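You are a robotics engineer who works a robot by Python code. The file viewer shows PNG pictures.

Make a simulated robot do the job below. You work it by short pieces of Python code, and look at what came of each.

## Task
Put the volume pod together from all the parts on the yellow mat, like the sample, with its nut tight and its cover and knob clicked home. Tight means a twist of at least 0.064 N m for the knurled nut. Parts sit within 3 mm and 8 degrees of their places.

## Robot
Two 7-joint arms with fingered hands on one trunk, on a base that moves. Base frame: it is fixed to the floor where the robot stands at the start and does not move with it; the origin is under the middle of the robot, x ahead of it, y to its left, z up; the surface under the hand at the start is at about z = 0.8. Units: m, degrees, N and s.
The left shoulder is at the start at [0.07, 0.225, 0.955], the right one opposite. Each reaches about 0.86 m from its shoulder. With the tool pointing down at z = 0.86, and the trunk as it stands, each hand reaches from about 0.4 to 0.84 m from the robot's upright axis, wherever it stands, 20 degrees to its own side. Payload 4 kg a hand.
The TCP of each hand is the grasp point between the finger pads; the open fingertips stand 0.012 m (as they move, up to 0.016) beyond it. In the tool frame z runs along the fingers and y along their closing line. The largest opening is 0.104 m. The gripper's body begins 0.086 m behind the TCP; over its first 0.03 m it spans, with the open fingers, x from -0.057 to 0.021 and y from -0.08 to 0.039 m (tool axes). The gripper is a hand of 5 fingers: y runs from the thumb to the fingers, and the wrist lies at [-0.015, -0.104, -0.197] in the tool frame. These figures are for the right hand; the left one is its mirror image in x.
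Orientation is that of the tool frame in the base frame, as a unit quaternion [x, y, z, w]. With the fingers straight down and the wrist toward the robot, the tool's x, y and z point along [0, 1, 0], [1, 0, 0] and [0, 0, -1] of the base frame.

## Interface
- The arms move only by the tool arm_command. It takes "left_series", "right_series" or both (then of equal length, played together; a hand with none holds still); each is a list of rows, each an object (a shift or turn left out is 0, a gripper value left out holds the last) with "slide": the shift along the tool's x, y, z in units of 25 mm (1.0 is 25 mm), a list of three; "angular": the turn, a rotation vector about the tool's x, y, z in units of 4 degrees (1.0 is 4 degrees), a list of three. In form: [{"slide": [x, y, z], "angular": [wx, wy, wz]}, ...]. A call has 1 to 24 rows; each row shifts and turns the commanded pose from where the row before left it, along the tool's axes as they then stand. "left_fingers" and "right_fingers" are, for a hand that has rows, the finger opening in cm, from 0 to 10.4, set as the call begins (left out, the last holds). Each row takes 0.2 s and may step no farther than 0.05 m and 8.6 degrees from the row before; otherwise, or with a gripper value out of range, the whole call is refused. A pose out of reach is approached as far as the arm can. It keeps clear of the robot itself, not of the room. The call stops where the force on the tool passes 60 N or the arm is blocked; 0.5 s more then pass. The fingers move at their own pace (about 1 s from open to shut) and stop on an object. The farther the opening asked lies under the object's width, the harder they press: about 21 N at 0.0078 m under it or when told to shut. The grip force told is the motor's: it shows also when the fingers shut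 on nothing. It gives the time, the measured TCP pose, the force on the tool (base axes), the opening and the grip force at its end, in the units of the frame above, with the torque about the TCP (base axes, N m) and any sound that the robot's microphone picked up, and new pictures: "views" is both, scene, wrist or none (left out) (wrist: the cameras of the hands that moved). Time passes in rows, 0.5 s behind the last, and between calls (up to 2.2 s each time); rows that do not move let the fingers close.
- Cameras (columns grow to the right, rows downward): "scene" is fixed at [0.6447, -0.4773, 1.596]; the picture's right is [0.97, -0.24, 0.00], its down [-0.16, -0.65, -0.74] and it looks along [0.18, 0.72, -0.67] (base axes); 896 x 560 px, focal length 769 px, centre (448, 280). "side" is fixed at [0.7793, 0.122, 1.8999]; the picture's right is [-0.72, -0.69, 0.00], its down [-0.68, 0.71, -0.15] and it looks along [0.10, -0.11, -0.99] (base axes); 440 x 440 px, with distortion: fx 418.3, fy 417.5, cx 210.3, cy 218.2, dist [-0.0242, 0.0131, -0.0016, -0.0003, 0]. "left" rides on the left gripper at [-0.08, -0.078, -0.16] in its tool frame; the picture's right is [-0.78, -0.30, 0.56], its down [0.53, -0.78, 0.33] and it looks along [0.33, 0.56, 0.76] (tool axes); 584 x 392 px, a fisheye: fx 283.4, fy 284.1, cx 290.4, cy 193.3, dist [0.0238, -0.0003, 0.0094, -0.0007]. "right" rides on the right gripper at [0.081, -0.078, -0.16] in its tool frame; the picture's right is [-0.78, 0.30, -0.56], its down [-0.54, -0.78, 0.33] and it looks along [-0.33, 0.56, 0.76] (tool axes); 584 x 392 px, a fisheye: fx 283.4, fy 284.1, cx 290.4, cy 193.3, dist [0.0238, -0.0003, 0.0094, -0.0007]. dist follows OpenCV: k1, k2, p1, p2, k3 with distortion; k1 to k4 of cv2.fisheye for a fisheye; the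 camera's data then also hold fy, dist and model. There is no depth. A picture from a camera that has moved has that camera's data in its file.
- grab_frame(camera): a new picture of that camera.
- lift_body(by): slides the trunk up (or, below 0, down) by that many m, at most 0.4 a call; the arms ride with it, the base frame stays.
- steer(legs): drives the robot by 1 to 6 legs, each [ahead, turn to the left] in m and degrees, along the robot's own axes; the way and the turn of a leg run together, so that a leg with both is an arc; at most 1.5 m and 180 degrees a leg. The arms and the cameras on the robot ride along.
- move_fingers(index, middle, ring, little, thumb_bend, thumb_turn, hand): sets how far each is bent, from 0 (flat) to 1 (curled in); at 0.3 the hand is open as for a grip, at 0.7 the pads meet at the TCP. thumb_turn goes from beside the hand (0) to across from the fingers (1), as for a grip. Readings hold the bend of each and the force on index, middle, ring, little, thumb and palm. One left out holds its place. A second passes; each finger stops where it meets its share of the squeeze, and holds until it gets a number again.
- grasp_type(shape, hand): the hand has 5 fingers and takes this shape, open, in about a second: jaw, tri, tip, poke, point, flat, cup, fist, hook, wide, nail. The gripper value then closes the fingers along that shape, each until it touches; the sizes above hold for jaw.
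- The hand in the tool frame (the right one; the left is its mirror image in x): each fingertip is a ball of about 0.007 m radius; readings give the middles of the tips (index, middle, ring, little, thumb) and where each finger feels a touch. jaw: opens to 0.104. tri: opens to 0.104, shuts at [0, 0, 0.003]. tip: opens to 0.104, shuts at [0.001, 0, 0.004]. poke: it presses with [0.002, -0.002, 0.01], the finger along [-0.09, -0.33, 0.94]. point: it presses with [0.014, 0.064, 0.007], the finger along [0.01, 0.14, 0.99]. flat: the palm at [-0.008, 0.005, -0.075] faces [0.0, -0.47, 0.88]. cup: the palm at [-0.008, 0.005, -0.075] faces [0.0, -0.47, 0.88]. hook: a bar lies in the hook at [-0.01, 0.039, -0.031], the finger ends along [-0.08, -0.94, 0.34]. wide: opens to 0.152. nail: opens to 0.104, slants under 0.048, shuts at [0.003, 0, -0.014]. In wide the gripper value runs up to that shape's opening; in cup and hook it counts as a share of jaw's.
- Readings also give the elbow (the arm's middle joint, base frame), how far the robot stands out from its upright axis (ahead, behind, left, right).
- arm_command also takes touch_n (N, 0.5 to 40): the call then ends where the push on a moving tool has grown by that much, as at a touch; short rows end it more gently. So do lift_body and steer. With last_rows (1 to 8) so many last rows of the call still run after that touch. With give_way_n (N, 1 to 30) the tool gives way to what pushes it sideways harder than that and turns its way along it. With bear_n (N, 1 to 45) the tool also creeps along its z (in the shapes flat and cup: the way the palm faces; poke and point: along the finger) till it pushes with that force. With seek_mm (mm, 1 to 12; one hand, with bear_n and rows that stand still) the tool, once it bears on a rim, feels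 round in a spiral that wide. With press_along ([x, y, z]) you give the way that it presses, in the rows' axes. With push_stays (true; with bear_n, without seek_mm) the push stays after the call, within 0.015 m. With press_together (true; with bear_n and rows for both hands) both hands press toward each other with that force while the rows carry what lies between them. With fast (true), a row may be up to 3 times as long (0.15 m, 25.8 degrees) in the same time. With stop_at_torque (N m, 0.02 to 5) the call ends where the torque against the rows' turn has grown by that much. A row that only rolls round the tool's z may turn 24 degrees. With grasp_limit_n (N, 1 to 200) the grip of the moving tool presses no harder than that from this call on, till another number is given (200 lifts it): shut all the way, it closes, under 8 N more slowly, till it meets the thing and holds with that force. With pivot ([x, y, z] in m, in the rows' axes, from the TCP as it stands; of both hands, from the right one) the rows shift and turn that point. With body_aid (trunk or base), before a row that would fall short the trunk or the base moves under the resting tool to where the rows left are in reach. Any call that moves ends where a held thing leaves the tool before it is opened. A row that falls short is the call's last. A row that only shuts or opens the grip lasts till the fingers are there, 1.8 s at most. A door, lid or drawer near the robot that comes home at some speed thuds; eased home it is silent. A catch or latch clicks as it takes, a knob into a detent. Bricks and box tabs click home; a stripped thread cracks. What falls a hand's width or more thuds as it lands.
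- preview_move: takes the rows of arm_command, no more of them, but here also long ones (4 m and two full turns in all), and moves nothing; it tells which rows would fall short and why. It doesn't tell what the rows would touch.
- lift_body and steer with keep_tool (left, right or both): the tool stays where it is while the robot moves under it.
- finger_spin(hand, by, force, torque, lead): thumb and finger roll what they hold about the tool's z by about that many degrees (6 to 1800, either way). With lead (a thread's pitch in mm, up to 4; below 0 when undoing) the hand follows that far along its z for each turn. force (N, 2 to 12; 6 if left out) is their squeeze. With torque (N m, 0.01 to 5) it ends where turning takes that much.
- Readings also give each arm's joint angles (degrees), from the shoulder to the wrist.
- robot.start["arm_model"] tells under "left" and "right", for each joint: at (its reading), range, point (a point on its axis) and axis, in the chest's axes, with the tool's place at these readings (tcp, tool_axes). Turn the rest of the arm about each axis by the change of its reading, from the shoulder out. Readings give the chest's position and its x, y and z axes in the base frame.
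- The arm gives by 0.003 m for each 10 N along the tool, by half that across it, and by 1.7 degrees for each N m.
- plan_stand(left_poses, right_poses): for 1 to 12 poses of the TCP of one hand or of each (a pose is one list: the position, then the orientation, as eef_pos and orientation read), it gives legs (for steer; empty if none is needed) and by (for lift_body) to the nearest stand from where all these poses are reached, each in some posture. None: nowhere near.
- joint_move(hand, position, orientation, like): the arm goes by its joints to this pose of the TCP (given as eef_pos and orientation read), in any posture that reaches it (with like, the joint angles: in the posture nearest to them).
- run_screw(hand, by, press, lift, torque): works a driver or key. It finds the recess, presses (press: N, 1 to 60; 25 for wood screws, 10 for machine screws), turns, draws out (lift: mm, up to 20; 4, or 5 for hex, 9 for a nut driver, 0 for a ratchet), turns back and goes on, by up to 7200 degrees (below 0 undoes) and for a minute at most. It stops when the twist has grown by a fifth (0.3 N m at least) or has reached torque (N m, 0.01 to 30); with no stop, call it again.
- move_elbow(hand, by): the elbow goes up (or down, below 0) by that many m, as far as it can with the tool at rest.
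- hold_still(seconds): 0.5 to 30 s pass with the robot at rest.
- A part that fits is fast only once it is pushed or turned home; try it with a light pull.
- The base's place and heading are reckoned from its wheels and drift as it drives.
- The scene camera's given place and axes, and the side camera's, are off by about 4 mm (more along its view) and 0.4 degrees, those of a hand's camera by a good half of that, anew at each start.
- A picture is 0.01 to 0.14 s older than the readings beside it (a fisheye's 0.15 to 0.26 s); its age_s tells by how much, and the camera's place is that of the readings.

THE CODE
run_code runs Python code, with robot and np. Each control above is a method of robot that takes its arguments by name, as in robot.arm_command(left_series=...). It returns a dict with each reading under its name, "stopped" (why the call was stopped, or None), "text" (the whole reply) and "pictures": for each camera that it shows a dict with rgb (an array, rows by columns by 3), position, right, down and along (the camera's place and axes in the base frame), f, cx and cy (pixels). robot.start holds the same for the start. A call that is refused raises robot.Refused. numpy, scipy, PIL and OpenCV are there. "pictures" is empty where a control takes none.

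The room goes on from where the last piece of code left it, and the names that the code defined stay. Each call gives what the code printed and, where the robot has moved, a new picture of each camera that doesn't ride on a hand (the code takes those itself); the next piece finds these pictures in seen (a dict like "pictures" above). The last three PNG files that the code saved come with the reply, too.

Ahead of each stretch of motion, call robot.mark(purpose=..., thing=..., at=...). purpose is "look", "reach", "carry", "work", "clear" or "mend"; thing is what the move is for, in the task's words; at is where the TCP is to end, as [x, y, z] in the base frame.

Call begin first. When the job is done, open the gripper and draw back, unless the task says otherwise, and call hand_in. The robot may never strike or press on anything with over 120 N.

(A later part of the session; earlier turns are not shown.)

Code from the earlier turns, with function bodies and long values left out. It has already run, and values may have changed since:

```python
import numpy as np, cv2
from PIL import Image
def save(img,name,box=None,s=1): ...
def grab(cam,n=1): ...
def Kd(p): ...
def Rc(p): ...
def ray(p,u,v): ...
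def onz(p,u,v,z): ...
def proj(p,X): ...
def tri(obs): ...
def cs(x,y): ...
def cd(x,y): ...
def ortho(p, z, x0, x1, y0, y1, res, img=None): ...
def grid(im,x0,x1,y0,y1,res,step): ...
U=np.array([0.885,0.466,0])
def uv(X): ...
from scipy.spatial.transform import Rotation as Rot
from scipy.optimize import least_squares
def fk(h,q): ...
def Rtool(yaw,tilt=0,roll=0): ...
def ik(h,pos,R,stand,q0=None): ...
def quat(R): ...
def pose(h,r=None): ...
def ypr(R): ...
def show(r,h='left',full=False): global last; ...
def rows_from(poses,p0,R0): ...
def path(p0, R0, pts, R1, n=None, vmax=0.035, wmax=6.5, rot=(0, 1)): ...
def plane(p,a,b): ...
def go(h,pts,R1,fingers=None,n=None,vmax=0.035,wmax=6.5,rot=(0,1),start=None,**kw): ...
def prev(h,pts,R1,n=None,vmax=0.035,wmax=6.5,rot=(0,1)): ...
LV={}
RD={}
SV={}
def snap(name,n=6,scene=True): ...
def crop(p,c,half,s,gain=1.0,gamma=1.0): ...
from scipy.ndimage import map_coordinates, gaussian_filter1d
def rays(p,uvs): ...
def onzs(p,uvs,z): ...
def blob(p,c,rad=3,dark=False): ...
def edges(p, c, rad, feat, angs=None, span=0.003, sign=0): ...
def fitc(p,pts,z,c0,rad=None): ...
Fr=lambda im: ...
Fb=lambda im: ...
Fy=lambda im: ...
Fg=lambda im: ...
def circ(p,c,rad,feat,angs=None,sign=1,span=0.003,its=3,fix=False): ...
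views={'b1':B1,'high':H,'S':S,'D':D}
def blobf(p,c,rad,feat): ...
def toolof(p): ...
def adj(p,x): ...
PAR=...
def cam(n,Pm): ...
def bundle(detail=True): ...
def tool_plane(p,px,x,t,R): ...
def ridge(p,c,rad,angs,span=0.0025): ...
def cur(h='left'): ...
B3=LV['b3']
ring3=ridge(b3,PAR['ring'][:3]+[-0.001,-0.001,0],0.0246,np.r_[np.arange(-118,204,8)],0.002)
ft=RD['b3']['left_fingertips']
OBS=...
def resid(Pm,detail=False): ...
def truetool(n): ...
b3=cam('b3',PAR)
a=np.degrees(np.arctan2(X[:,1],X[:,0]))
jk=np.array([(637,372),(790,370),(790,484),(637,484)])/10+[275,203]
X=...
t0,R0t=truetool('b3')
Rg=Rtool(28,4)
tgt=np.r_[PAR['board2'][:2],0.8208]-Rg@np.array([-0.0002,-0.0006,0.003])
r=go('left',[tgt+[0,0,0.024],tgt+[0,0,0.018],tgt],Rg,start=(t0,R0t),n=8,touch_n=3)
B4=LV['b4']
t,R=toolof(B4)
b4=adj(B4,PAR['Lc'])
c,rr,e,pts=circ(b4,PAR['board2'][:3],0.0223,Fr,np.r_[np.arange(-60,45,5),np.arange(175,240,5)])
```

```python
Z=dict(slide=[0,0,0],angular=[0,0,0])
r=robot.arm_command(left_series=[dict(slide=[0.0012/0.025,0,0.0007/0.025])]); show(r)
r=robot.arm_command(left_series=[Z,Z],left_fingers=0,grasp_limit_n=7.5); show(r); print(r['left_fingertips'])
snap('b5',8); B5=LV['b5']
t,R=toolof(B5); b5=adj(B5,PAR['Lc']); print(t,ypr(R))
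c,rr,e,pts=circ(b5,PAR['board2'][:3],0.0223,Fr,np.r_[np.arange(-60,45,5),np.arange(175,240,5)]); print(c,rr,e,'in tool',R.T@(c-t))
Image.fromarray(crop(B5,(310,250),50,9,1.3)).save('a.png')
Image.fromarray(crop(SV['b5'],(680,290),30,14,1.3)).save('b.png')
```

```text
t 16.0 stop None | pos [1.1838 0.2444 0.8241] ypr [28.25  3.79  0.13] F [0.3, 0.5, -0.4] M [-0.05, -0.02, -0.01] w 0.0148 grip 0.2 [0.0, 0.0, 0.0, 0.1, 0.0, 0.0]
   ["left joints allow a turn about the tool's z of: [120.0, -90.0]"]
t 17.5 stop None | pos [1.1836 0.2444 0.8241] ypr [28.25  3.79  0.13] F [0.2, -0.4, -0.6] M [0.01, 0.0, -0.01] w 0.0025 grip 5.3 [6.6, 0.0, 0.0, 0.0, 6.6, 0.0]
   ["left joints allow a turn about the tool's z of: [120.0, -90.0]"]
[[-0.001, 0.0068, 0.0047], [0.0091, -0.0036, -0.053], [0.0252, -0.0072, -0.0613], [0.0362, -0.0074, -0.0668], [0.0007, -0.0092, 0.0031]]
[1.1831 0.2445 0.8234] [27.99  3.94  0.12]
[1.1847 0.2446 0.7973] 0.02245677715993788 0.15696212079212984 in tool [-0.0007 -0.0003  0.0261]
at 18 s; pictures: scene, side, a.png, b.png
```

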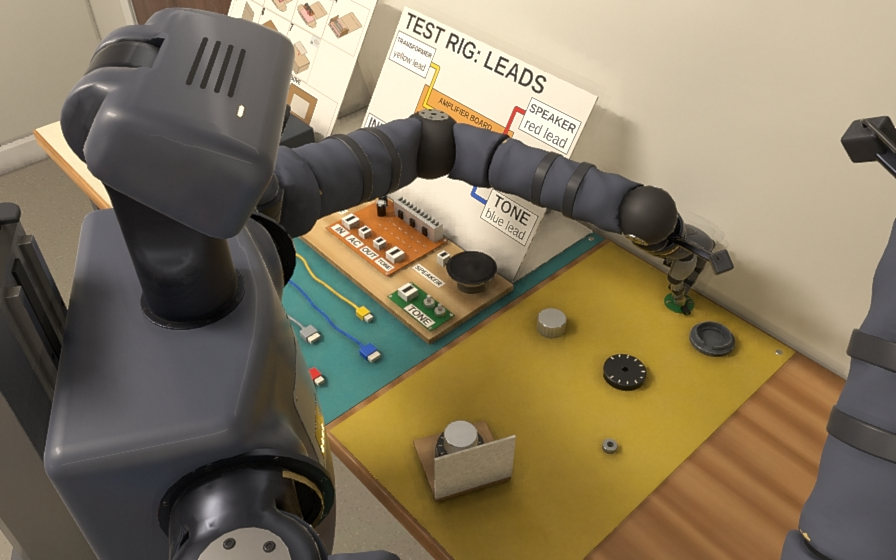

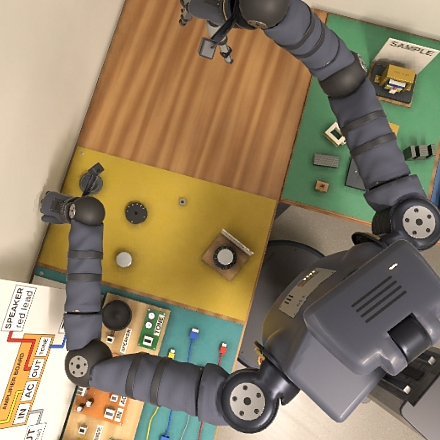

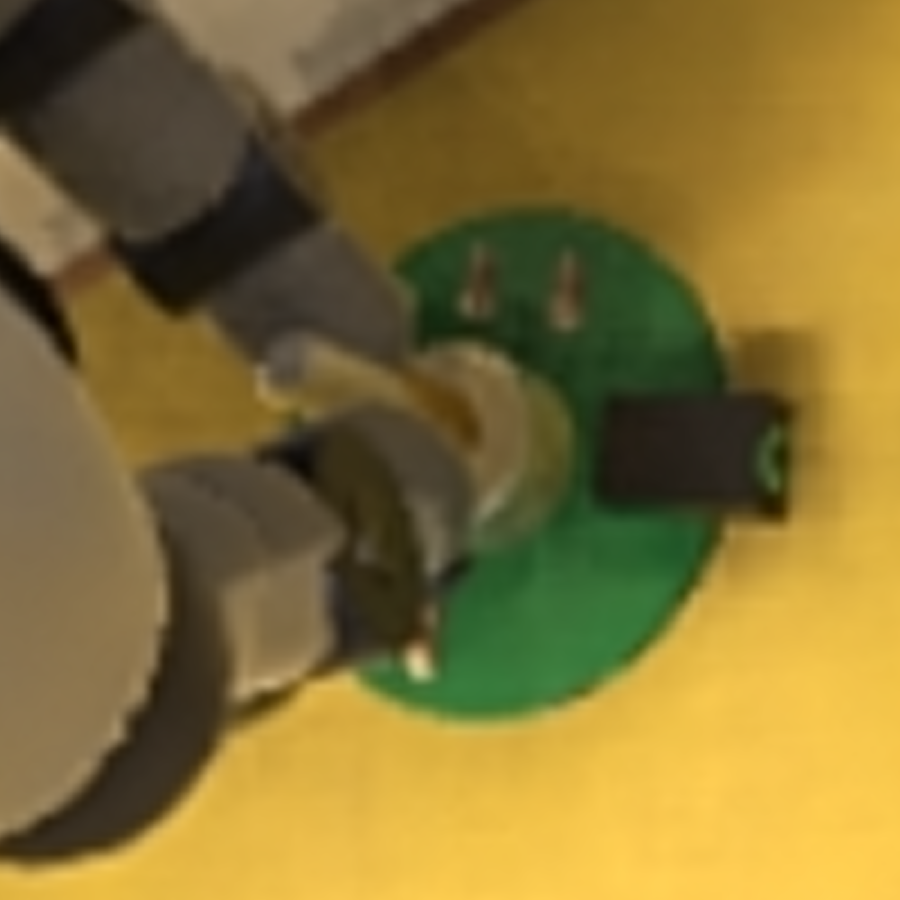

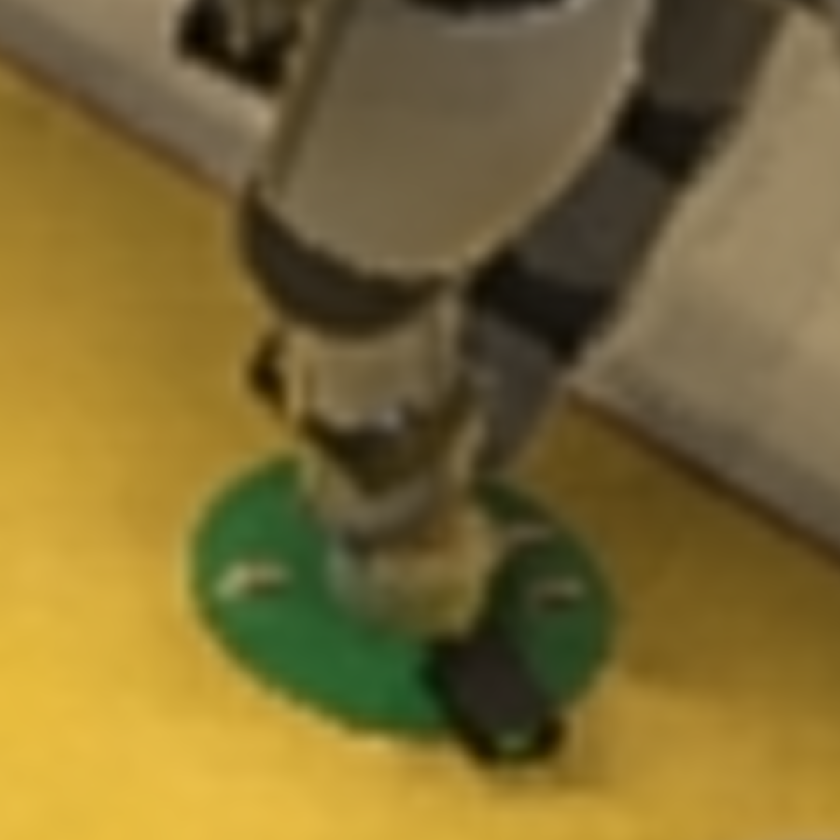

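```python
t0,R0t=toolof(B5); board_in_tool=R0t.T@(c-t0)
Rp=Rtool(28-47,4); ring=PAR['ring'][:3].copy()
tgt=np.r_[ring[:2],0.823]-Rp@board_in_tool
robot.mark(purpose='carry',thing='green board into the base',at=tgt.tolist())
r=go('left',[t0+[0,0,0.04]-0.01*U,(t0+tgt)/2-0.03*U+[0,0,0.035],tgt+[0,0,0.015],tgt],Rp,start=(t0,R0t),n=13,rot=(0.2,1))
snap('b6',10); B6=LV['b6']; b6=adj(B6,PAR['Lc'])
t,R=toolof(B6); print(t,ypr(R),tgt)
save(B6['rgb'],'c.png',None,2)
Image.fromarray(crop(B6,(325,255),55,8.5,1.6)).save('a.png')
Image.fromarray(crop(SV['b6'],(713,325),36,12,1.5)).save('b.png')
```

```text
t 20.6 stop None | pos [1.1919 0.1623 0.8517] ypr [-18.91   4.24   0.21] F [0.0, 0.0, -0.1] M [0.01, -0.04, -0.01] w 0.0 grip 3.4 [3.1, 0.1, 0.1, 0.0, 3.1, 0.0]
   ["left joints allow a turn about the tool's z of: [80.0, -120.0]"]
[1.1919 0.1626 0.85  ] [-19.03   4.3   -0.04] [1.1908 0.1624 0.849 ]
at 21 s; pictures: scene, side, c.png, a.png, b.png
```

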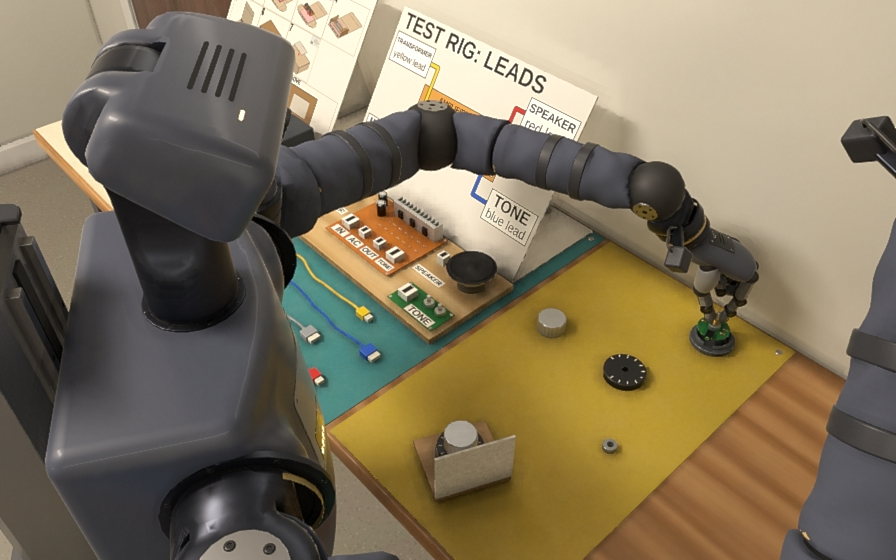

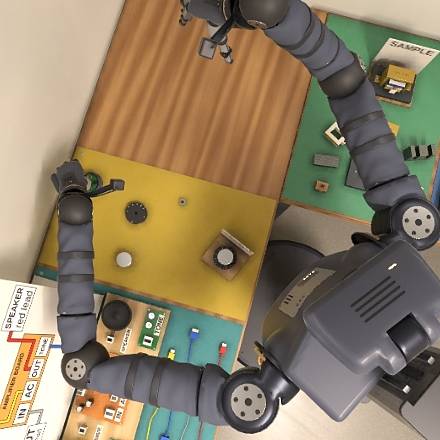

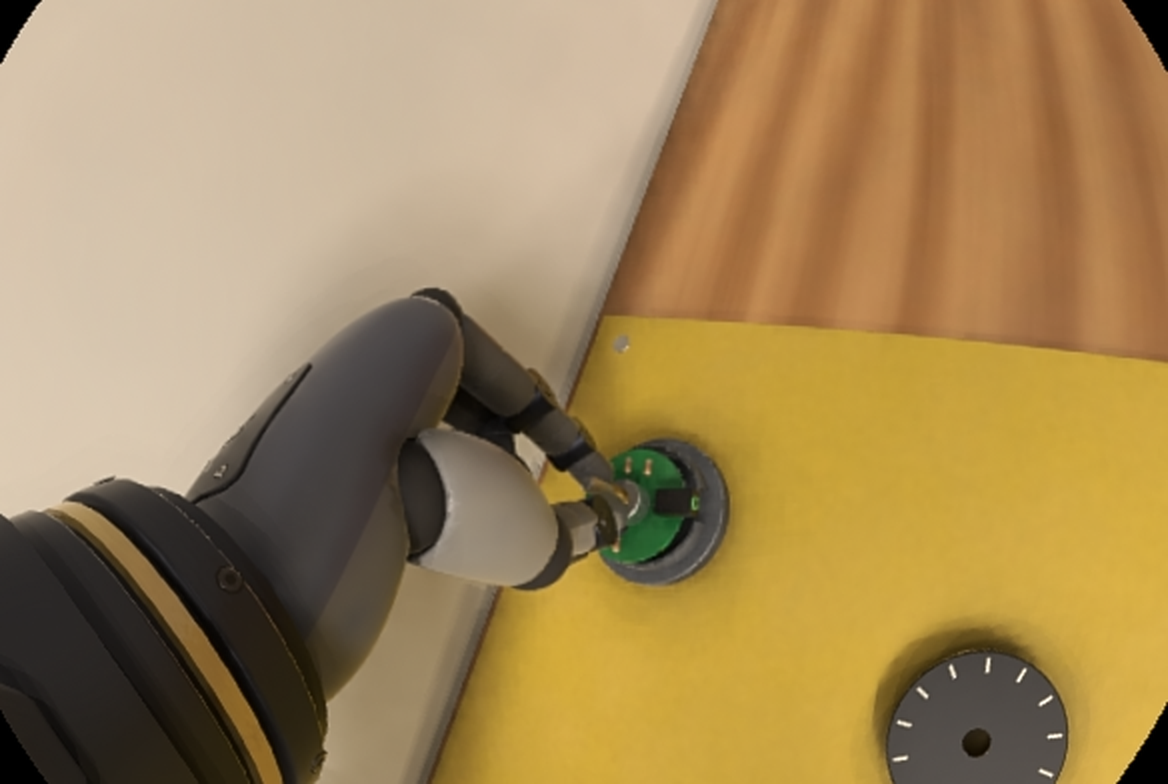

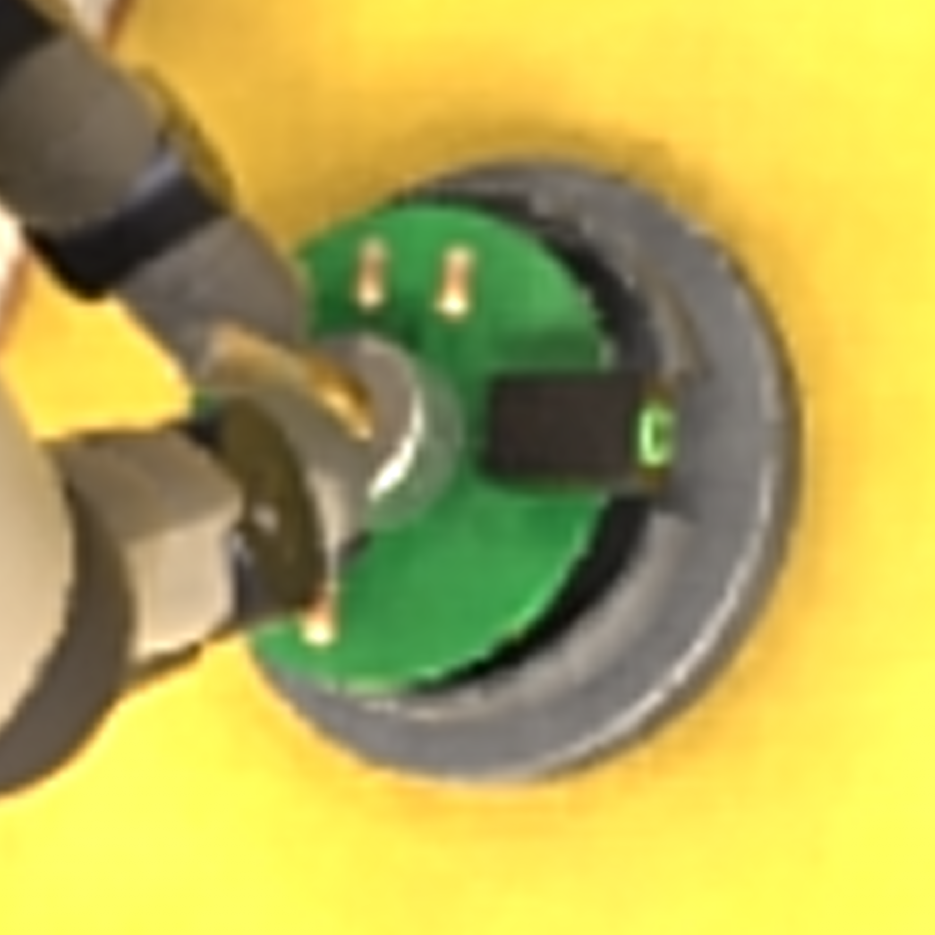

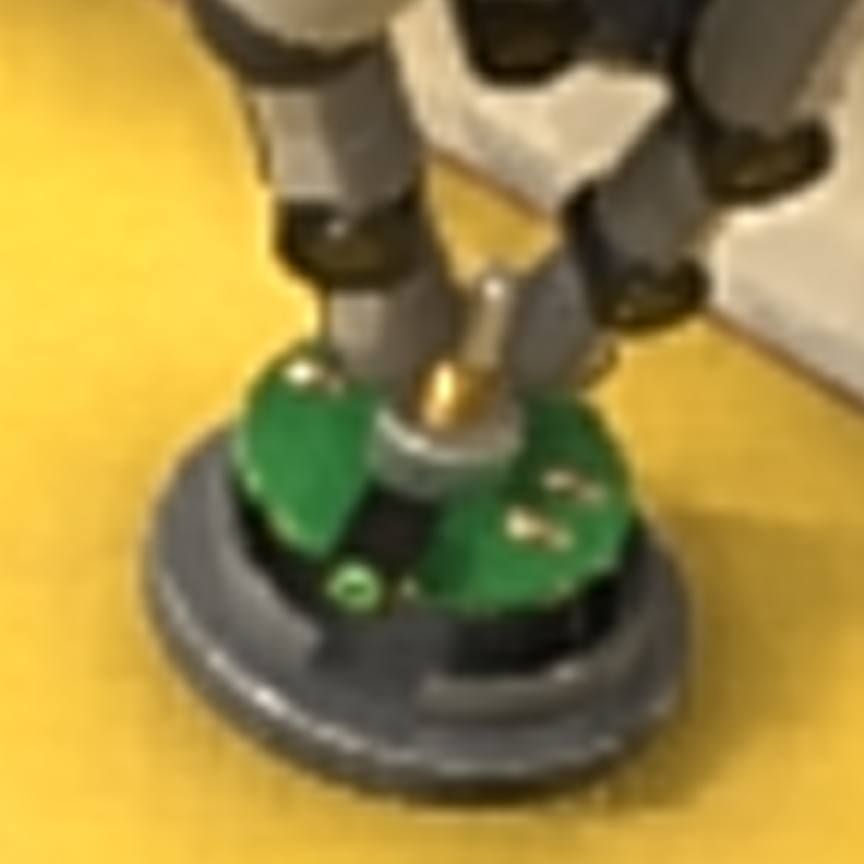

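```python
print(r['left_fingertips'])
S6=SV['b6']; s6=adj(S6,PAR['S'])
# board model from the earlier views (origin: PCB top centre, x toward the jack)
b3=cam('b3',PAR); bc=PAR['board2'][:3]; Rb0=Rot.from_euler('z',-90.7,degrees=True).as_matrix()
res3=np.array([(497,272),(590,280),(462,627)])/10+[275,203]
res2=np.array([(320,275),(433,250),(338,642)])/12+[299,107]
RES=np.array([tri([(b3,*a),(cam('b2',PAR),*b)])[0] for a,b in zip(res3,res2)]); print((RES-bc)@Rb0)
RESm=(onzs(b3,res3,bc[2]+0.002)-bc)@Rb0; print(RESm)
JKm=(onzs(b3,jk,0.8025)-bc)@Rb0; print(JKm)
Fgr=lambda im:im[...,1]-im[...,0]
def edges3(p,c,Rm,rad,feat,angs,span,sign):
    g=feat(p['f32']); out=[]
    for a in angs:
        d=Rm@np.array([np.cos(np.radians(a)),np.sin(np.radians(a)),0]); t=np.linspace(-span,span,61)
        q=proj(p,np.array(c)+np.outer(rad+t,d))
        v=map_coordinates(g,[q[:,1],q[:,0]],order=1); px=np.linalg.norm(q[-1]-q[0])/60
        dv=gaussian_filter1d(v,max(1,0.5/px),order=1,mode='nearest')*sign; i=np.argmax(dv)
        if 3<i<57: out.append(q[i])
    return np.array(out)
def circres(p,pts,c,Rm,rad):
    r_=rays(p,pts); o=p['position']; n=Rm[:,2]; X=o+r_*(((c-o)@n)/(r_@n))[:,None]
    return (np.linalg.norm(X-c,axis=1)-rad)*p['f']/np.linalg.norm(c-o)
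cl=lambda a:np.array(a,float)/8.5+[270,200]; csn=lambda a:np.array(a,float)/12+[677,289]
eL=cl([(300,247),(360,212),(430,203),(500,217),(560,260),(600,325),(608,505),(575,575),(520,635),(450,677),(380,692),(310,680),(255,645)])
eS=csn([(290,350),(250,385),(233,440),(245,490),(290,545),(450,606),(520,610),(580,592),(620,555),(634,500),(618,440),(575,398)])
def bres(x):
    c=x[:3];Rm=Rot.from_euler('ZYX',x[3:6]).as_matrix(); W=lambda m:c+np.atleast_2d(m)@Rm.T
    return np.r_[circres(b6,eL,c,Rm,0.0224)/.5,circres(s6,eS,c,Rm,0.0224)/.4,
      (proj(b6,W(RESm[:2]))-cl([(371,275),(456,280)])).ravel()/.5,(proj(s6,W(RESm))-csn([(572,488),(537,530),(315,377)])).ravel()/.5,
      (proj(b6,W(JKm))-cl([(492,376),(637,374),(630,480),(485,478)])).ravel()/.8,
      (proj(s6,W([0,0,0.0303]))-csn([(496,283)])).ravel()/.4,(proj(b6,W([0,0,0.0303]))-cl([(212,352)])).ravel()/1.2]
s_=least_squares(bres,np.r_[ring[:2],0.823,np.radians(-137),0,0],loss='soft_l1',x_scale=[.001]*3+[.02]*3)
x=s_.x; Rm=Rot.from_euler('ZYX',x[3:6]).as_matrix(); print(x[:3],np.degrees(x[3:]),'axis',Rm[:,2],np.round(bres(x),1))
print('sd',np.sqrt(np.diag(np.linalg.inv(s_.jac.T@s_.jac))))
def overlay(p,cen,half,s,curves,name,gain=1.5):
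    im=crop(p,cen,half,s,gain).copy()
    for P_,col in curves:
        q=((proj(p,P_)-(np.array(cen)-half))*s)
        for a in q: cv2.circle(im,(int(round(a[0])),int(round(a[1]))),2,col,-1)
    Image.fromarray(im).save(name)
def C3(c,rad,Rm=np.eye(3),a0=0,a1=360,st=5):
    a=np.radians(np.arange(a0,a1+.01,st)); return np.array(c)+(np.c_[np.cos(a),np.sin(a),0*a]*rad)@Rm.T
cv=[(C3(x[:3],0.0224,Rm),(255,0,0)),(C3(ring,0.0242,a0=-122.7,a1=208),(0,255,255)),(x[:3]+np.outer(np.linspace(0,0.0303,10),Rm[:,2]),(255,0,255))]
overlay(b6,(325,255),55,8.5,cv,'a.png'); overlay(s6,(713,325),36,12,cv,'b.png')
```

```text
[[-0.001, 0.0085, 0.0053], [0.0093, -0.0029, -0.0558], [0.0251, -0.0059, -0.0635], [0.0357, -0.0063, -0.068], [0.0007, -0.0092, 0.0031]]
[[-0.0031  0.015   0.0026]
 [ 0.0062  0.0137  0.0029]
 [-0.0029 -0.016   0.0025]]
[[-0.0033  0.0151  0.002 ]
 [ 0.0059  0.014   0.002 ]
 [-0.003  -0.0159  0.002 ]]
[[ 0.0128  0.0049  0.0052]
 [ 0.0264  0.0046  0.0052]
 [ 0.0272 -0.0047  0.0052]
 [ 0.0137 -0.0045  0.0052]]
[1.1916 0.1612 0.8241] [-137.1673    1.1338    0.4765] axis [-0.0202 -0.0074  0.9998] [ 1.1  1.8  0.7  0.3 -0.4 -1.1 -0.3 -0.3 -0.7 -0.6 -0.3 -0.2 -0.5  1.5  2.4  3.3  4.   4.   1.   1.3  0.5 -1.1 -2.6 -2.4 -3.5 -0.4  0.5  0.2  1.3
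  2.9 -0.5  2.7 -0.   2.   1.1  1.1 -0.2  1.2  0.   2.2  0.6  2.   0.6  2.1 -0.4 -0.4  0.9]
sd [0.0004 0.0002 0.0007 0.0136 0.02   0.0178]
at 21 s; pictures: a.png, b.png
```

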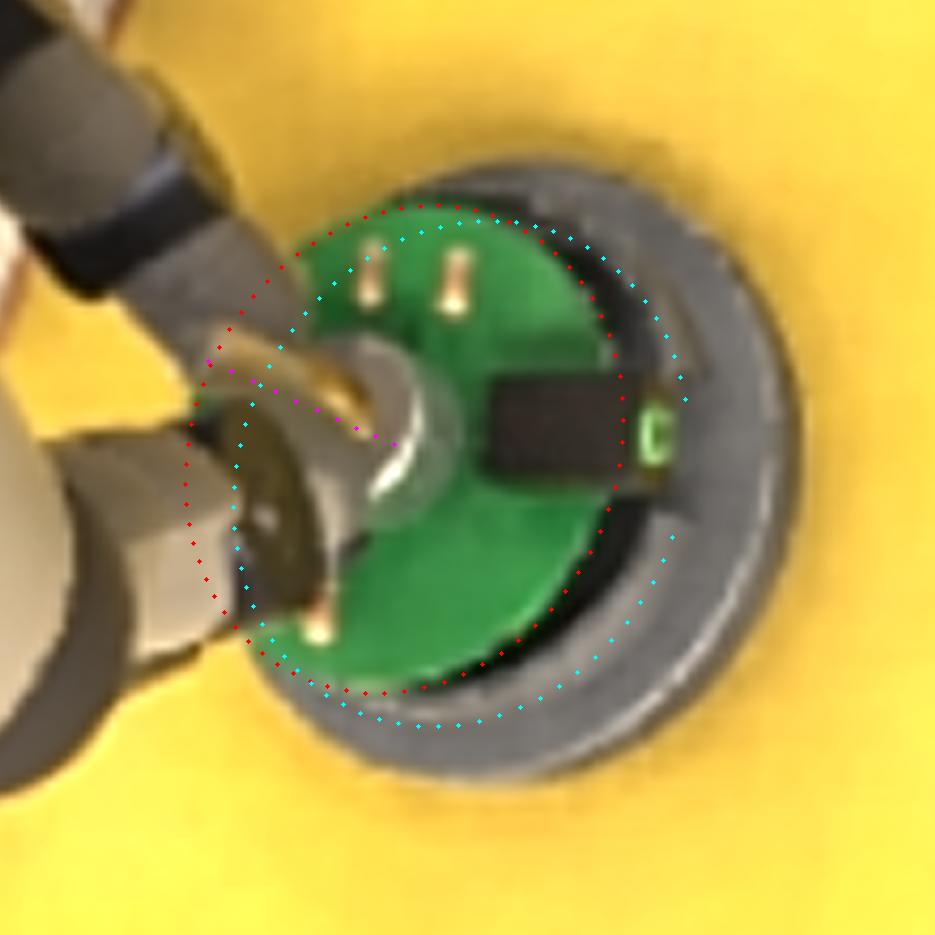

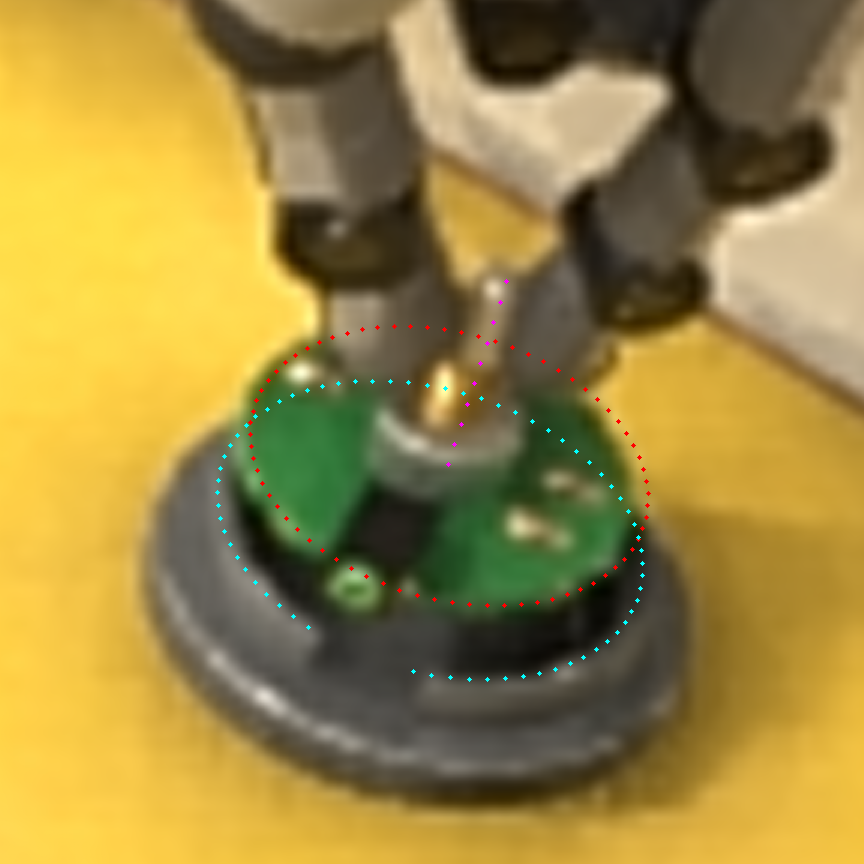

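```python
def cylres(p,pts,cx,cy,rad,z0,z1):
    r_=rays(p,pts); o=p['position']; h=r_[:,:2]/-r_[:,2:3]   # xy per unit drop
    d0=o[:2]-[cx,cy]; tt=-(h@d0)/(h*h).sum(1); tt=np.clip(tt,o[2]-z1,o[2]-z0)
    return (np.linalg.norm(d0+h*tt[:,None],axis=1)-rad)*p['f']/np.linalg.norm(np.array([cx,cy,z1])-o)
def cyledges(p,cx,cy,rad,z0,z1,angs,feat=Fy,span=0.003):
    az=np.arctan2(cy-p['position'][1],cx-p['position'][0]); out=[]
    for a in angs:
        z=z1 if np.cos(np.radians(a)-az)>0 else z0
        e=edges(p,(cx,cy,z),rad,feat,[a],span,1)
        if len(e): out.append(e[0])
    return np.array(out)
views['b6']=B6; PAR['v_b6']=np.zeros(6); views['S6']=S6
PAR['fl']=np.array([0.031,0.7955,0.802])
for n,angs in [('b1',np.r_[100:330:6]),('b2',np.r_[95:290:6]),('b3',np.r_[100:360:6]),('b6',np.r_[130:350:6]),('S',np.r_[135:325:6])]:
    p=cam(n,PAR); pts=cyledges(p,*ring[:2],0.031,0.7955,0.802,angs); e=cylres(p,pts,*ring[:2],0.031,0.7955,0.802); print(n,len(pts),e.mean().round(2),e.std().round(2)); OBS.append(('cyl',n,'ring',pts))
OBS+=[('pt','b6','screw',blobf(B6,(310.5,171.5),7,Fb)),('pt','b6','hole',blob(B6,(488,371),9,True)),
      ('circ','b6','ring',cl([(385,712),(430,712),(500,692),(560,655),(610,600),(650,535),(665,340),(640,280),(590,230),(545,205)])),
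      ('circ','S6','ring',csn([(222,490),(240,560),(280,610),(318,640),(425,685),(500,688),(570,672),(625,635)]))]
_res_old=resid
def resid(Pm,detail=False):
    global OBS
    allo=OBS; OBS=[o for o in allo if o[0]!='cyl']
    try: out=[_res_old(Pm,detail)]
    finally: OBS=allo
    for kind,n,o,pts in OBS:
        if kind=='cyl':
            d=cylres(cam(n,Pm),pts,*Pm['ring'][:2],*Pm['fl']); e=(d-0.5*d.mean())/0.6; out.append(e)
            if detail: print('cyl',n,d.mean().round(2),d.std().round(2))
    out.append([(Pm['fl'][1]-(Pm['board'][2]-0.0016))/0.0005])
    return np.concatenate(out)
bundle()
b6=cam('b6',PAR); s6=cam('S6',PAR); ring=PAR['ring'][:3].copy()
s_=least_squares(bres,x,loss='soft_l1',x_scale=[.001]*3+[.02]*3)
x=s_.x; Rm=Rot.from_euler('ZYX',x[3:6]).as_matrix(); print(x[:3],np.degrees(x[3:]),'axis',Rm[:,2],np.round(bres(x),1))
print('board - ring',x[:3]-ring,'tool',truetool('b6')[0])
cv=[(C3(x[:3],0.0224,Rm),(255,0,0)),(C3(ring,PAR['ring'][3],a0=-122.7,a1=208),(0,255,255)),(x[:3]+np.outer(np.linspace(0,0.0303,10),Rm[:,2]),(255,0,255)),(C3(np.r_[ring[:2],PAR['fl'][1]],PAR['fl'][0]),(0,0,255))]
overlay(b6,(325,255),55,8.5,cv,'a.png'); overlay(s6,(713,325),36,12,cv,'b.png')
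```

```text
b1 39 -0.53 1.15
b2 33 -1.49 1.05
b3 44 -0.29 1.16
b6 37 -0.97 2.36
S 32 -0.72 0.48
pt b1 screw [ 0.5 -1.3]
pt high screw [-0.1 -2.3]
pt D screw [-0.9 -1. ]
tip b1  [0.4 1.6]
tip b2  [ 0.8 -1.1]
tip b2  [-1.5 -0.1]
pt b3 shaft2 [-2.  -0.3]
pt b6 screw [0.8 2.1]
circ b6 ring 1.62
cyl b1 -0.06 0.14
cyl b2 -0.16 0.15
cyl b3 0.09 0.2
cyl b6 -0.16 1.12
cyl S 0.03 0.14
Lc [ 0.0003  0.0004 -0.0015  0.0001 -0.0026 -0.0041] +- [0.0005 0.0005 0.0014 0.0021 0.002  0.003 ]
S [ 0.0006 -0.0029 -0.0002  0.0007 -0.001   0.0032] +- [0.0035 0.0043 0.0043 0.0037 0.0031 0.0033]
D [-0.0009  0.0011 -0.0022 -0.0036  0.0017  0.0058] +- [0.0055 0.0059 0.0045 0.0052 0.0049 0.004 ]
board [1.0942 0.2632 0.798  0.0224] +- [0.0007 0.001  0.0018 0.0002]
cover [1.047  0.1333 0.8092 0.0288 0.0242 2.7192] +- [0.0007 0.0008 0.0018 0.0003 0.0001 0.0034]
screw [1.2752 0.1196 0.7967] +- [0.0017 0.0009 0.0022]
nuthole [0.9803 0.0261 0.8053] +- [0.001  0.0011 0.0024]
knob [0.9791 0.2397 0.8194] +- [0.0009 0.0012 0.0021]
hs [0.8285 0.8064] +- [0.0017 0.0019]
ring [1.193  0.1609 0.8124 0.0244] +- [0.001  0.0008 0.0018 0.0002]
board2 [1.1827 0.2437 0.798  0.0224] +- [0.0009 0.001  0.0018 0.0002]
fl [0.0309 0.7975 0.8048] +- [0.0002 0.0018 0.0018]
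[1.1905 0.1611 0.8249] [-137.4213    1.1154    0.3634] axis [-0.0186 -0.0085  0.9998] [ 0.8  1.4  0.4  0.2 -0.4 -0.9  0.1  0.3 -0.1 -0.1  0.1  0.  -0.4  0.5  0.8  1.3  1.9  2.1  0.1  1.2  1.1  0.2 -0.6 -0.2 -1.4 -0.4  0.2  0.1  1.1
  1.1 -0.2  0.9  0.4  0.4  1.3  1.  -0.3  1.   0.   1.8  0.6  1.8  0.5  0.2 -0.  -0.6  0.7]
board - ring [-0.0025  0.0002  0.0125] tool [1.1912 0.1627 0.85  ]
at 21 s; pictures: a.png, b.png
```

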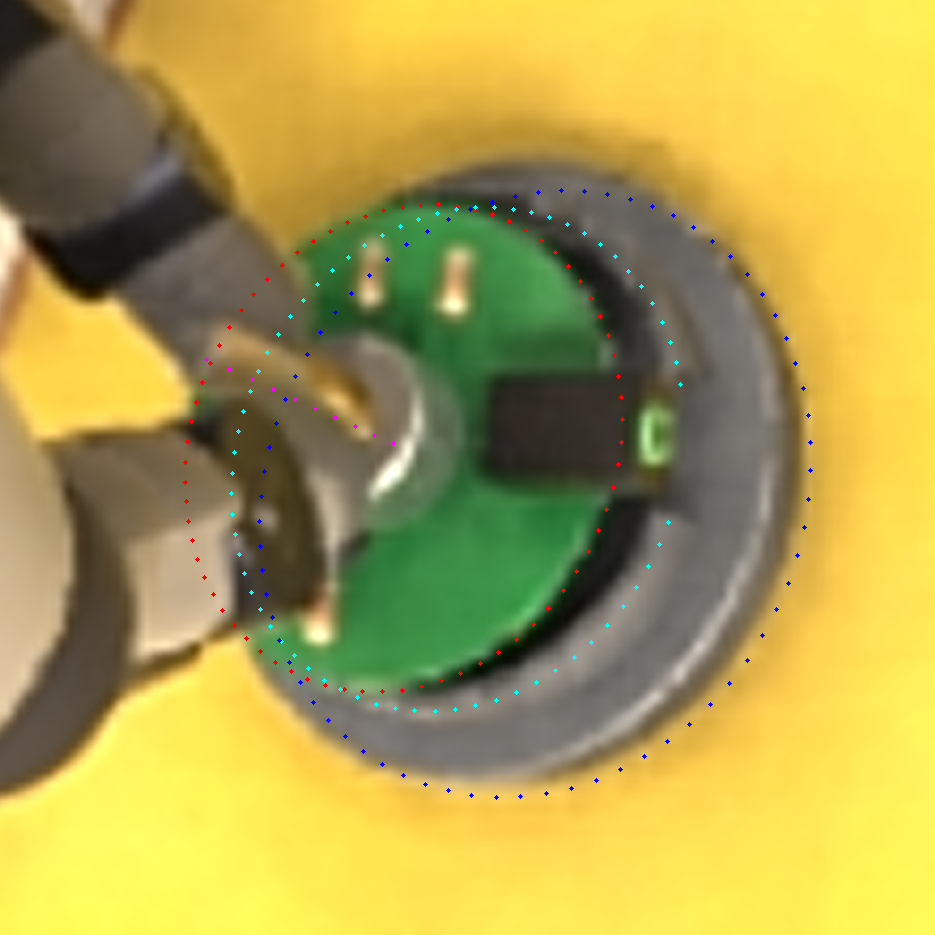

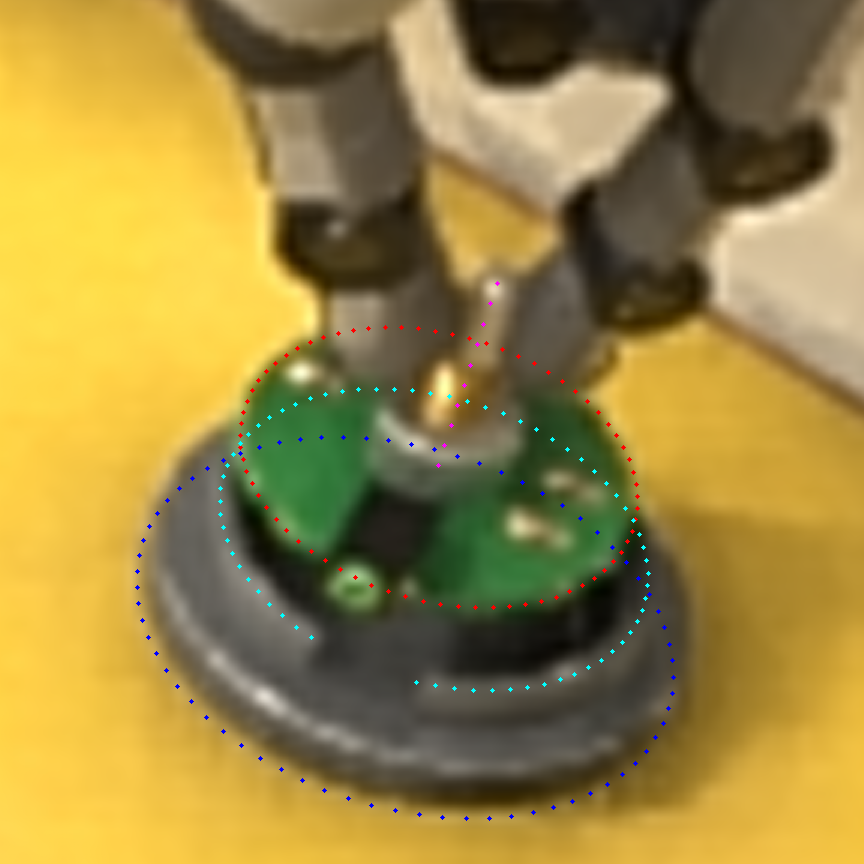

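```python
OBS=[o for o in OBS if o[0]!='cyl']
PAR['fl']=np.array([0.0302,0.7965,0.8025])
for n,angs in [('b1',np.r_[100:330:6]),('b2',np.r_[95:290:6]),('b3',np.r_[100:360:6]),('b6',np.r_[130:345:6]),('S',np.r_[135:325:6])]:
    p=cam(n,PAR); pts=cyledges(p,*ring[:2],*PAR['fl'],angs,Fr,0.0035); e=cylres(p,pts,*ring[:2],*PAR['fl']); print(n,len(pts),e.round(1)); OBS.append(('cyl',n,'ring',pts))
bundle()
b6=cam('b6',PAR); s6=cam('S6',PAR); ring=PAR['ring'][:3].copy()
s_=least_squares(bres,x,loss='soft_l1',x_scale=[.001]*3+[.02]*3)
x=s_.x; Rm=Rot.from_euler('ZYX',x[3:6]).as_matrix(); print(x[:3],np.degrees(x[3:]),'axis',Rm[:,2],np.round(bres(x),1))
print('board - ring',x[:3]-ring,'tool',truetool('b6')[0])
cv=[(C3(x[:3],0.0224,Rm),(255,0,0)),(C3(ring,PAR['ring'][3],a0=-122.7,a1=208),(0,255,255)),(x[:3]+np.outer(np.linspace(0,0.0303,10),Rm[:,2]),(255,0,255)),(C3(np.r_[ring[:2],PAR['fl'][1]],PAR['fl'][0]),(0,0,255))]
overlay(b6,(325,255),55,8.5,cv,'a.png'); overlay(s6,(713,325),36,12,cv,'b.png')
```

```text
b1 39 [0.8 0.2 0.5 0.4 0.5 0.5 0.5 0.6 0.4 0.1 0.3 0.3 0.2 0.1 0.  0.  0.2 0.2 0.2 0.2 0.4 0.4 0.7 0.8 0.8 1.  0.5 0.5 0.6 1.  1.4 1.8 1.6 1.4 1.5 1.9 1.9
 2.1 2.2]
b2 33 [-0.2  0.6  0.8  0.8  0.5  0.3  0.1 -0.  -0.2 -0.2 -0.7 -0.5 -0.5 -0.2 -0.3 -0.3 -0.3 -0.3 -0.3 -0.2 -0.1 -0.2  0.   0.2  0.4  0.5  0.9  0.9  0.5
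  0.9  1.8  2.1  1.7]
b3 44 [ 1.7  1.4  1.5  1.2  1.1  1.   0.6  0.8 -0.1  0.9  0.4 -1.2  1.4  1.   0.9  1.2  0.9  1.1  1.   1.   0.9  0.8  1.   1.2  1.1  1.2  1.   0.9  1.5
  3.3  2.5  3.1  2.7 -0.1 -0.1  0.6  1.6  1.4  1.2  1.8  2.3  2.1 -3.6 -3.5]
b6 36 [-1.  -1.4 -0.5 -0.6 -0.8 -1.  -0.9 -1.3 -1.1 -1.2 -1.3 -1.2 -1.  -0.8 -1.1 -0.7 -0.7 -0.5 -0.1  0.   0.3  0.7  0.9  1.2  1.4  0.4  0.9  2.7  2.3
  2.8  2.9  3.   3.2  3.2  3.1  3.6]
S 32 [ 0.3  0.1  0.1 -0.  -0.3 -0.4 -0.7 -0.6 -0.9 -0.8 -0.9 -1.  -1.  -1.  -1.  -0.9 -1.1 -1.1 -0.9 -1.  -1.1 -1.  -0.8 -0.2  0.1  0.2 -0.5  0.2  0.7
  0.5  1.2  0.9]
pt high screw [ 0.1 -2. ]
pt S knob [-1.3  0.1]
tip b1  [0.3 1.5]
tip b2  [ 0.8 -1. ]
tip b2  [-1.5 -0.2]
pt b3 screw [-0.6  1.2]
pt b3 shaft2 [-2.3 -0.2]
circ b6 ring 0.94
cyl b1 0.07 0.2
cyl b2 -0.09 0.26
cyl b3 -0.31 1.36
cyl b6 -0.11 0.36
cyl S -0.06 0.25
Lc [ 0.0004  0.0004 -0.002  -0.0004 -0.0019 -0.0035] +- [0.0005 0.0005 0.0017 0.0021 0.0019 0.003 ]
S [ 0.001  -0.0004  0.0021 -0.0021 -0.0013  0.002 ] +- [0.0036 0.0043 0.0045 0.0037 0.0031 0.0033]
D [-0.0008  0.0008 -0.0021 -0.0035  0.0017  0.0054] +- [0.0055 0.0058 0.0046 0.0052 0.0049 0.004 ]
board [1.0942 0.2629 0.7988 0.0224] +- [0.0008 0.0012 0.002  0.0002]
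cover [1.0469 0.133  0.8101 0.0287 0.0241 2.7191] +- [0.0008 0.001  0.002  0.0003 0.0001 0.0035]
screw [1.2748 0.1194 0.7976] +- [0.0018 0.0012 0.0025]
nuthole [0.9802 0.026  0.8062] +- [0.0011 0.0012 0.0026]
knob [0.9792 0.2394 0.8204] +- [0.001  0.0013 0.0023]
hs [0.8293 0.8072] +- [0.002  0.0021]
ring [1.1927 0.1605 0.8136 0.0244] +- [0.001  0.0011 0.002  0.0002]
board2 [1.1827 0.2434 0.7988 0.0224] +- [0.001  0.0012 0.002  0.0002]
fl [0.0309 0.7993 0.8055] +- [0.0002 0.002  0.0021]
[1.1899 0.1611 0.825 ] [-137.7052    1.1966    0.2182] axis [-0.018  -0.0112  0.9998] [ 0.2  1.   0.1 -0.  -0.4 -0.7  0.6  0.8  0.4  0.3  0.3  0.  -0.6  0.3  0.3  0.5  1.   1.1 -0.5  0.9  1.1  0.6  0.   0.7 -0.6 -0.5 -0.2 -0.1  0.8
  0.5  0.1  0.3  0.6 -0.2  1.4  0.8 -0.4  0.9  0.1  1.6  0.7  1.5  0.4 -0.6  0.2 -0.7  0.4]
board - ring [-0.0029  0.0006  0.0114] tool [1.1909 0.1629 0.8493]
at 21 s; pictures: a.png, b.png
```

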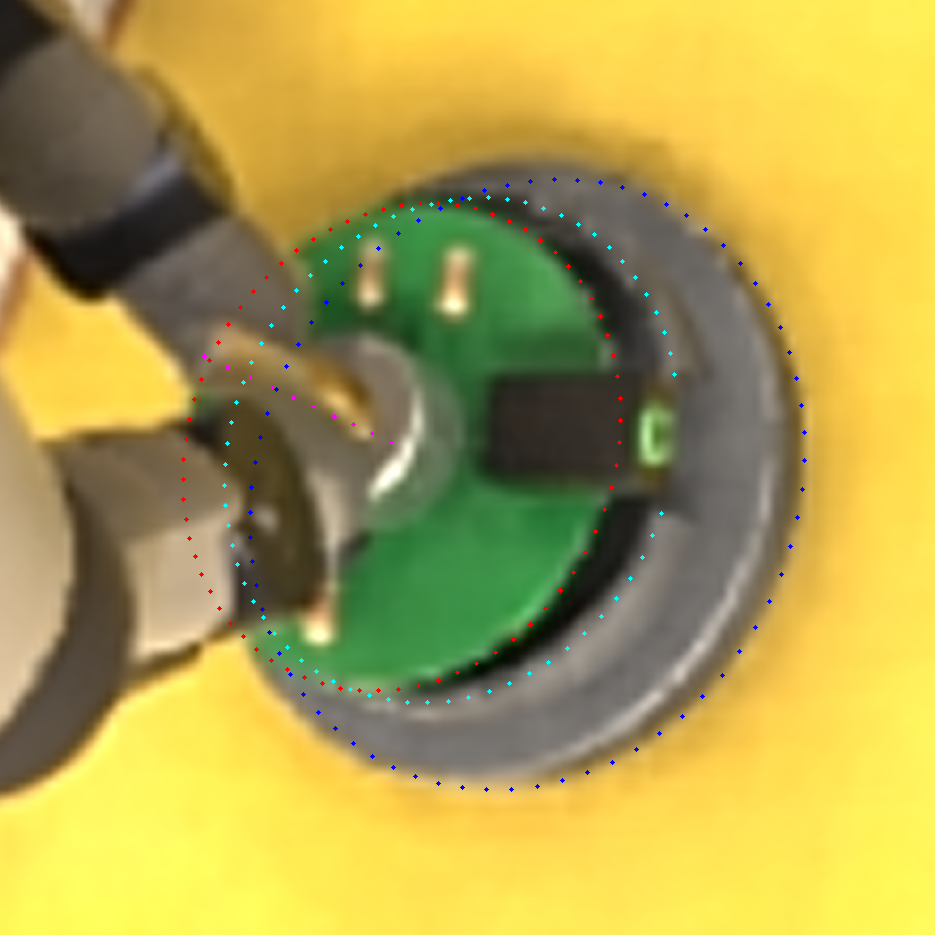

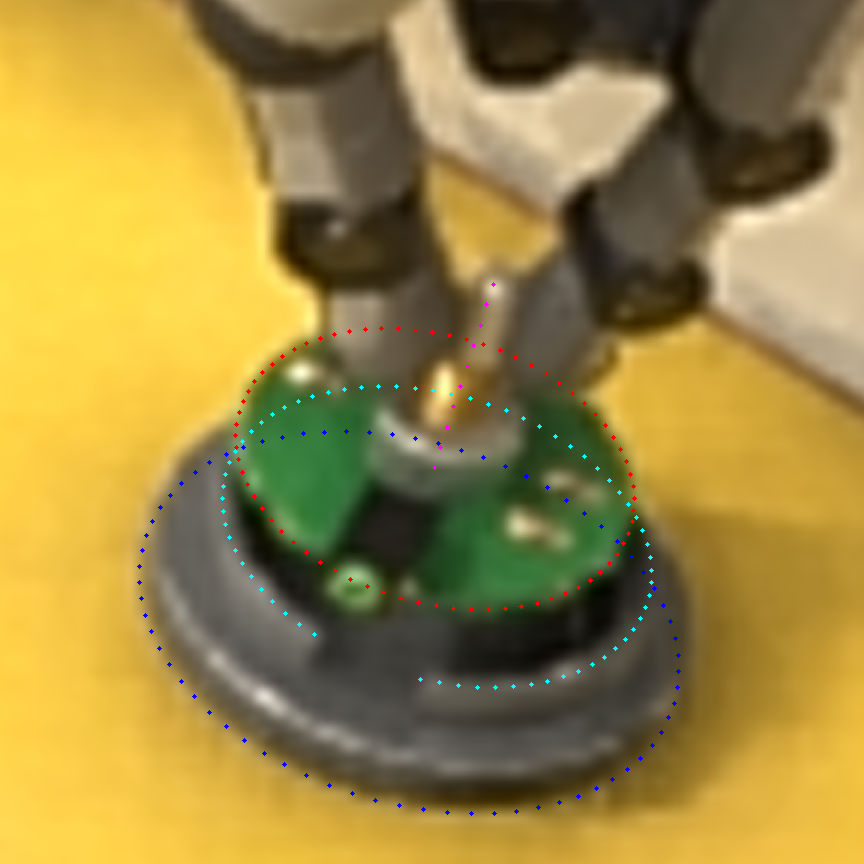

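```python
def rel(h,d,rv=(0,0,0),n=2,R=None,pre=(),post=(),fingers=None,**kw):
    R=pose(h)[1] if R is None else R
    ps=path(np.zeros(3),R,[np.array(d,float)],Rot.from_rotvec(np.array(rv,float),degrees=True).as_matrix()@R,n)
    a={h+'_series':list(pre)+rows_from(ps,np.zeros(3),R)+list(post)}
    if fingers is not None: a[h+'_fingers']=fingers
    r=robot.arm_command(**a,**kw); show(r,h); return r
robot.mark(purpose='carry',thing='green board into the base',at=[1.194,0.162,0.833])
r=rel('left',[0.0027,-0.0005,-0.0085],n=3,touch_n=1.5)
snap('b7',10); B7=LV['b7']; S7=SV['b7']; print(toolof(B7)[0],r['left_fingertips'])
Image.fromarray(crop(B7,(325,255),55,8.5,1.6)).save('a.png')
Image.fromarray(crop(S7,(713,325),36,12,1.5)).save('b.png')
```

```text
t 21.7 stop None | pos [1.1941 0.1619 0.8424] ypr [-18.8    4.19  -0.04] F [-0.3, 0.1, 0.7] M [0.02, -0.03, 0.0] w 0.0 grip 3.6 [3.1, 0.0, 0.1, 0.0, 3.1, 0.1]
   ["left joints allow a turn about the tool's z of: [80.0, -120.0]"]
[1.1956 0.1627 0.8408] [[-0.001, 0.0085, 0.0053], [0.0093, -0.0029, -0.0558], [0.0251, -0.0059, -0.0635], [0.0357, -0.0063, -0.068], [0.0007, -0.0092, 0.0031]]
at 22 s; pictures: scene, side, a.png, b.png
```

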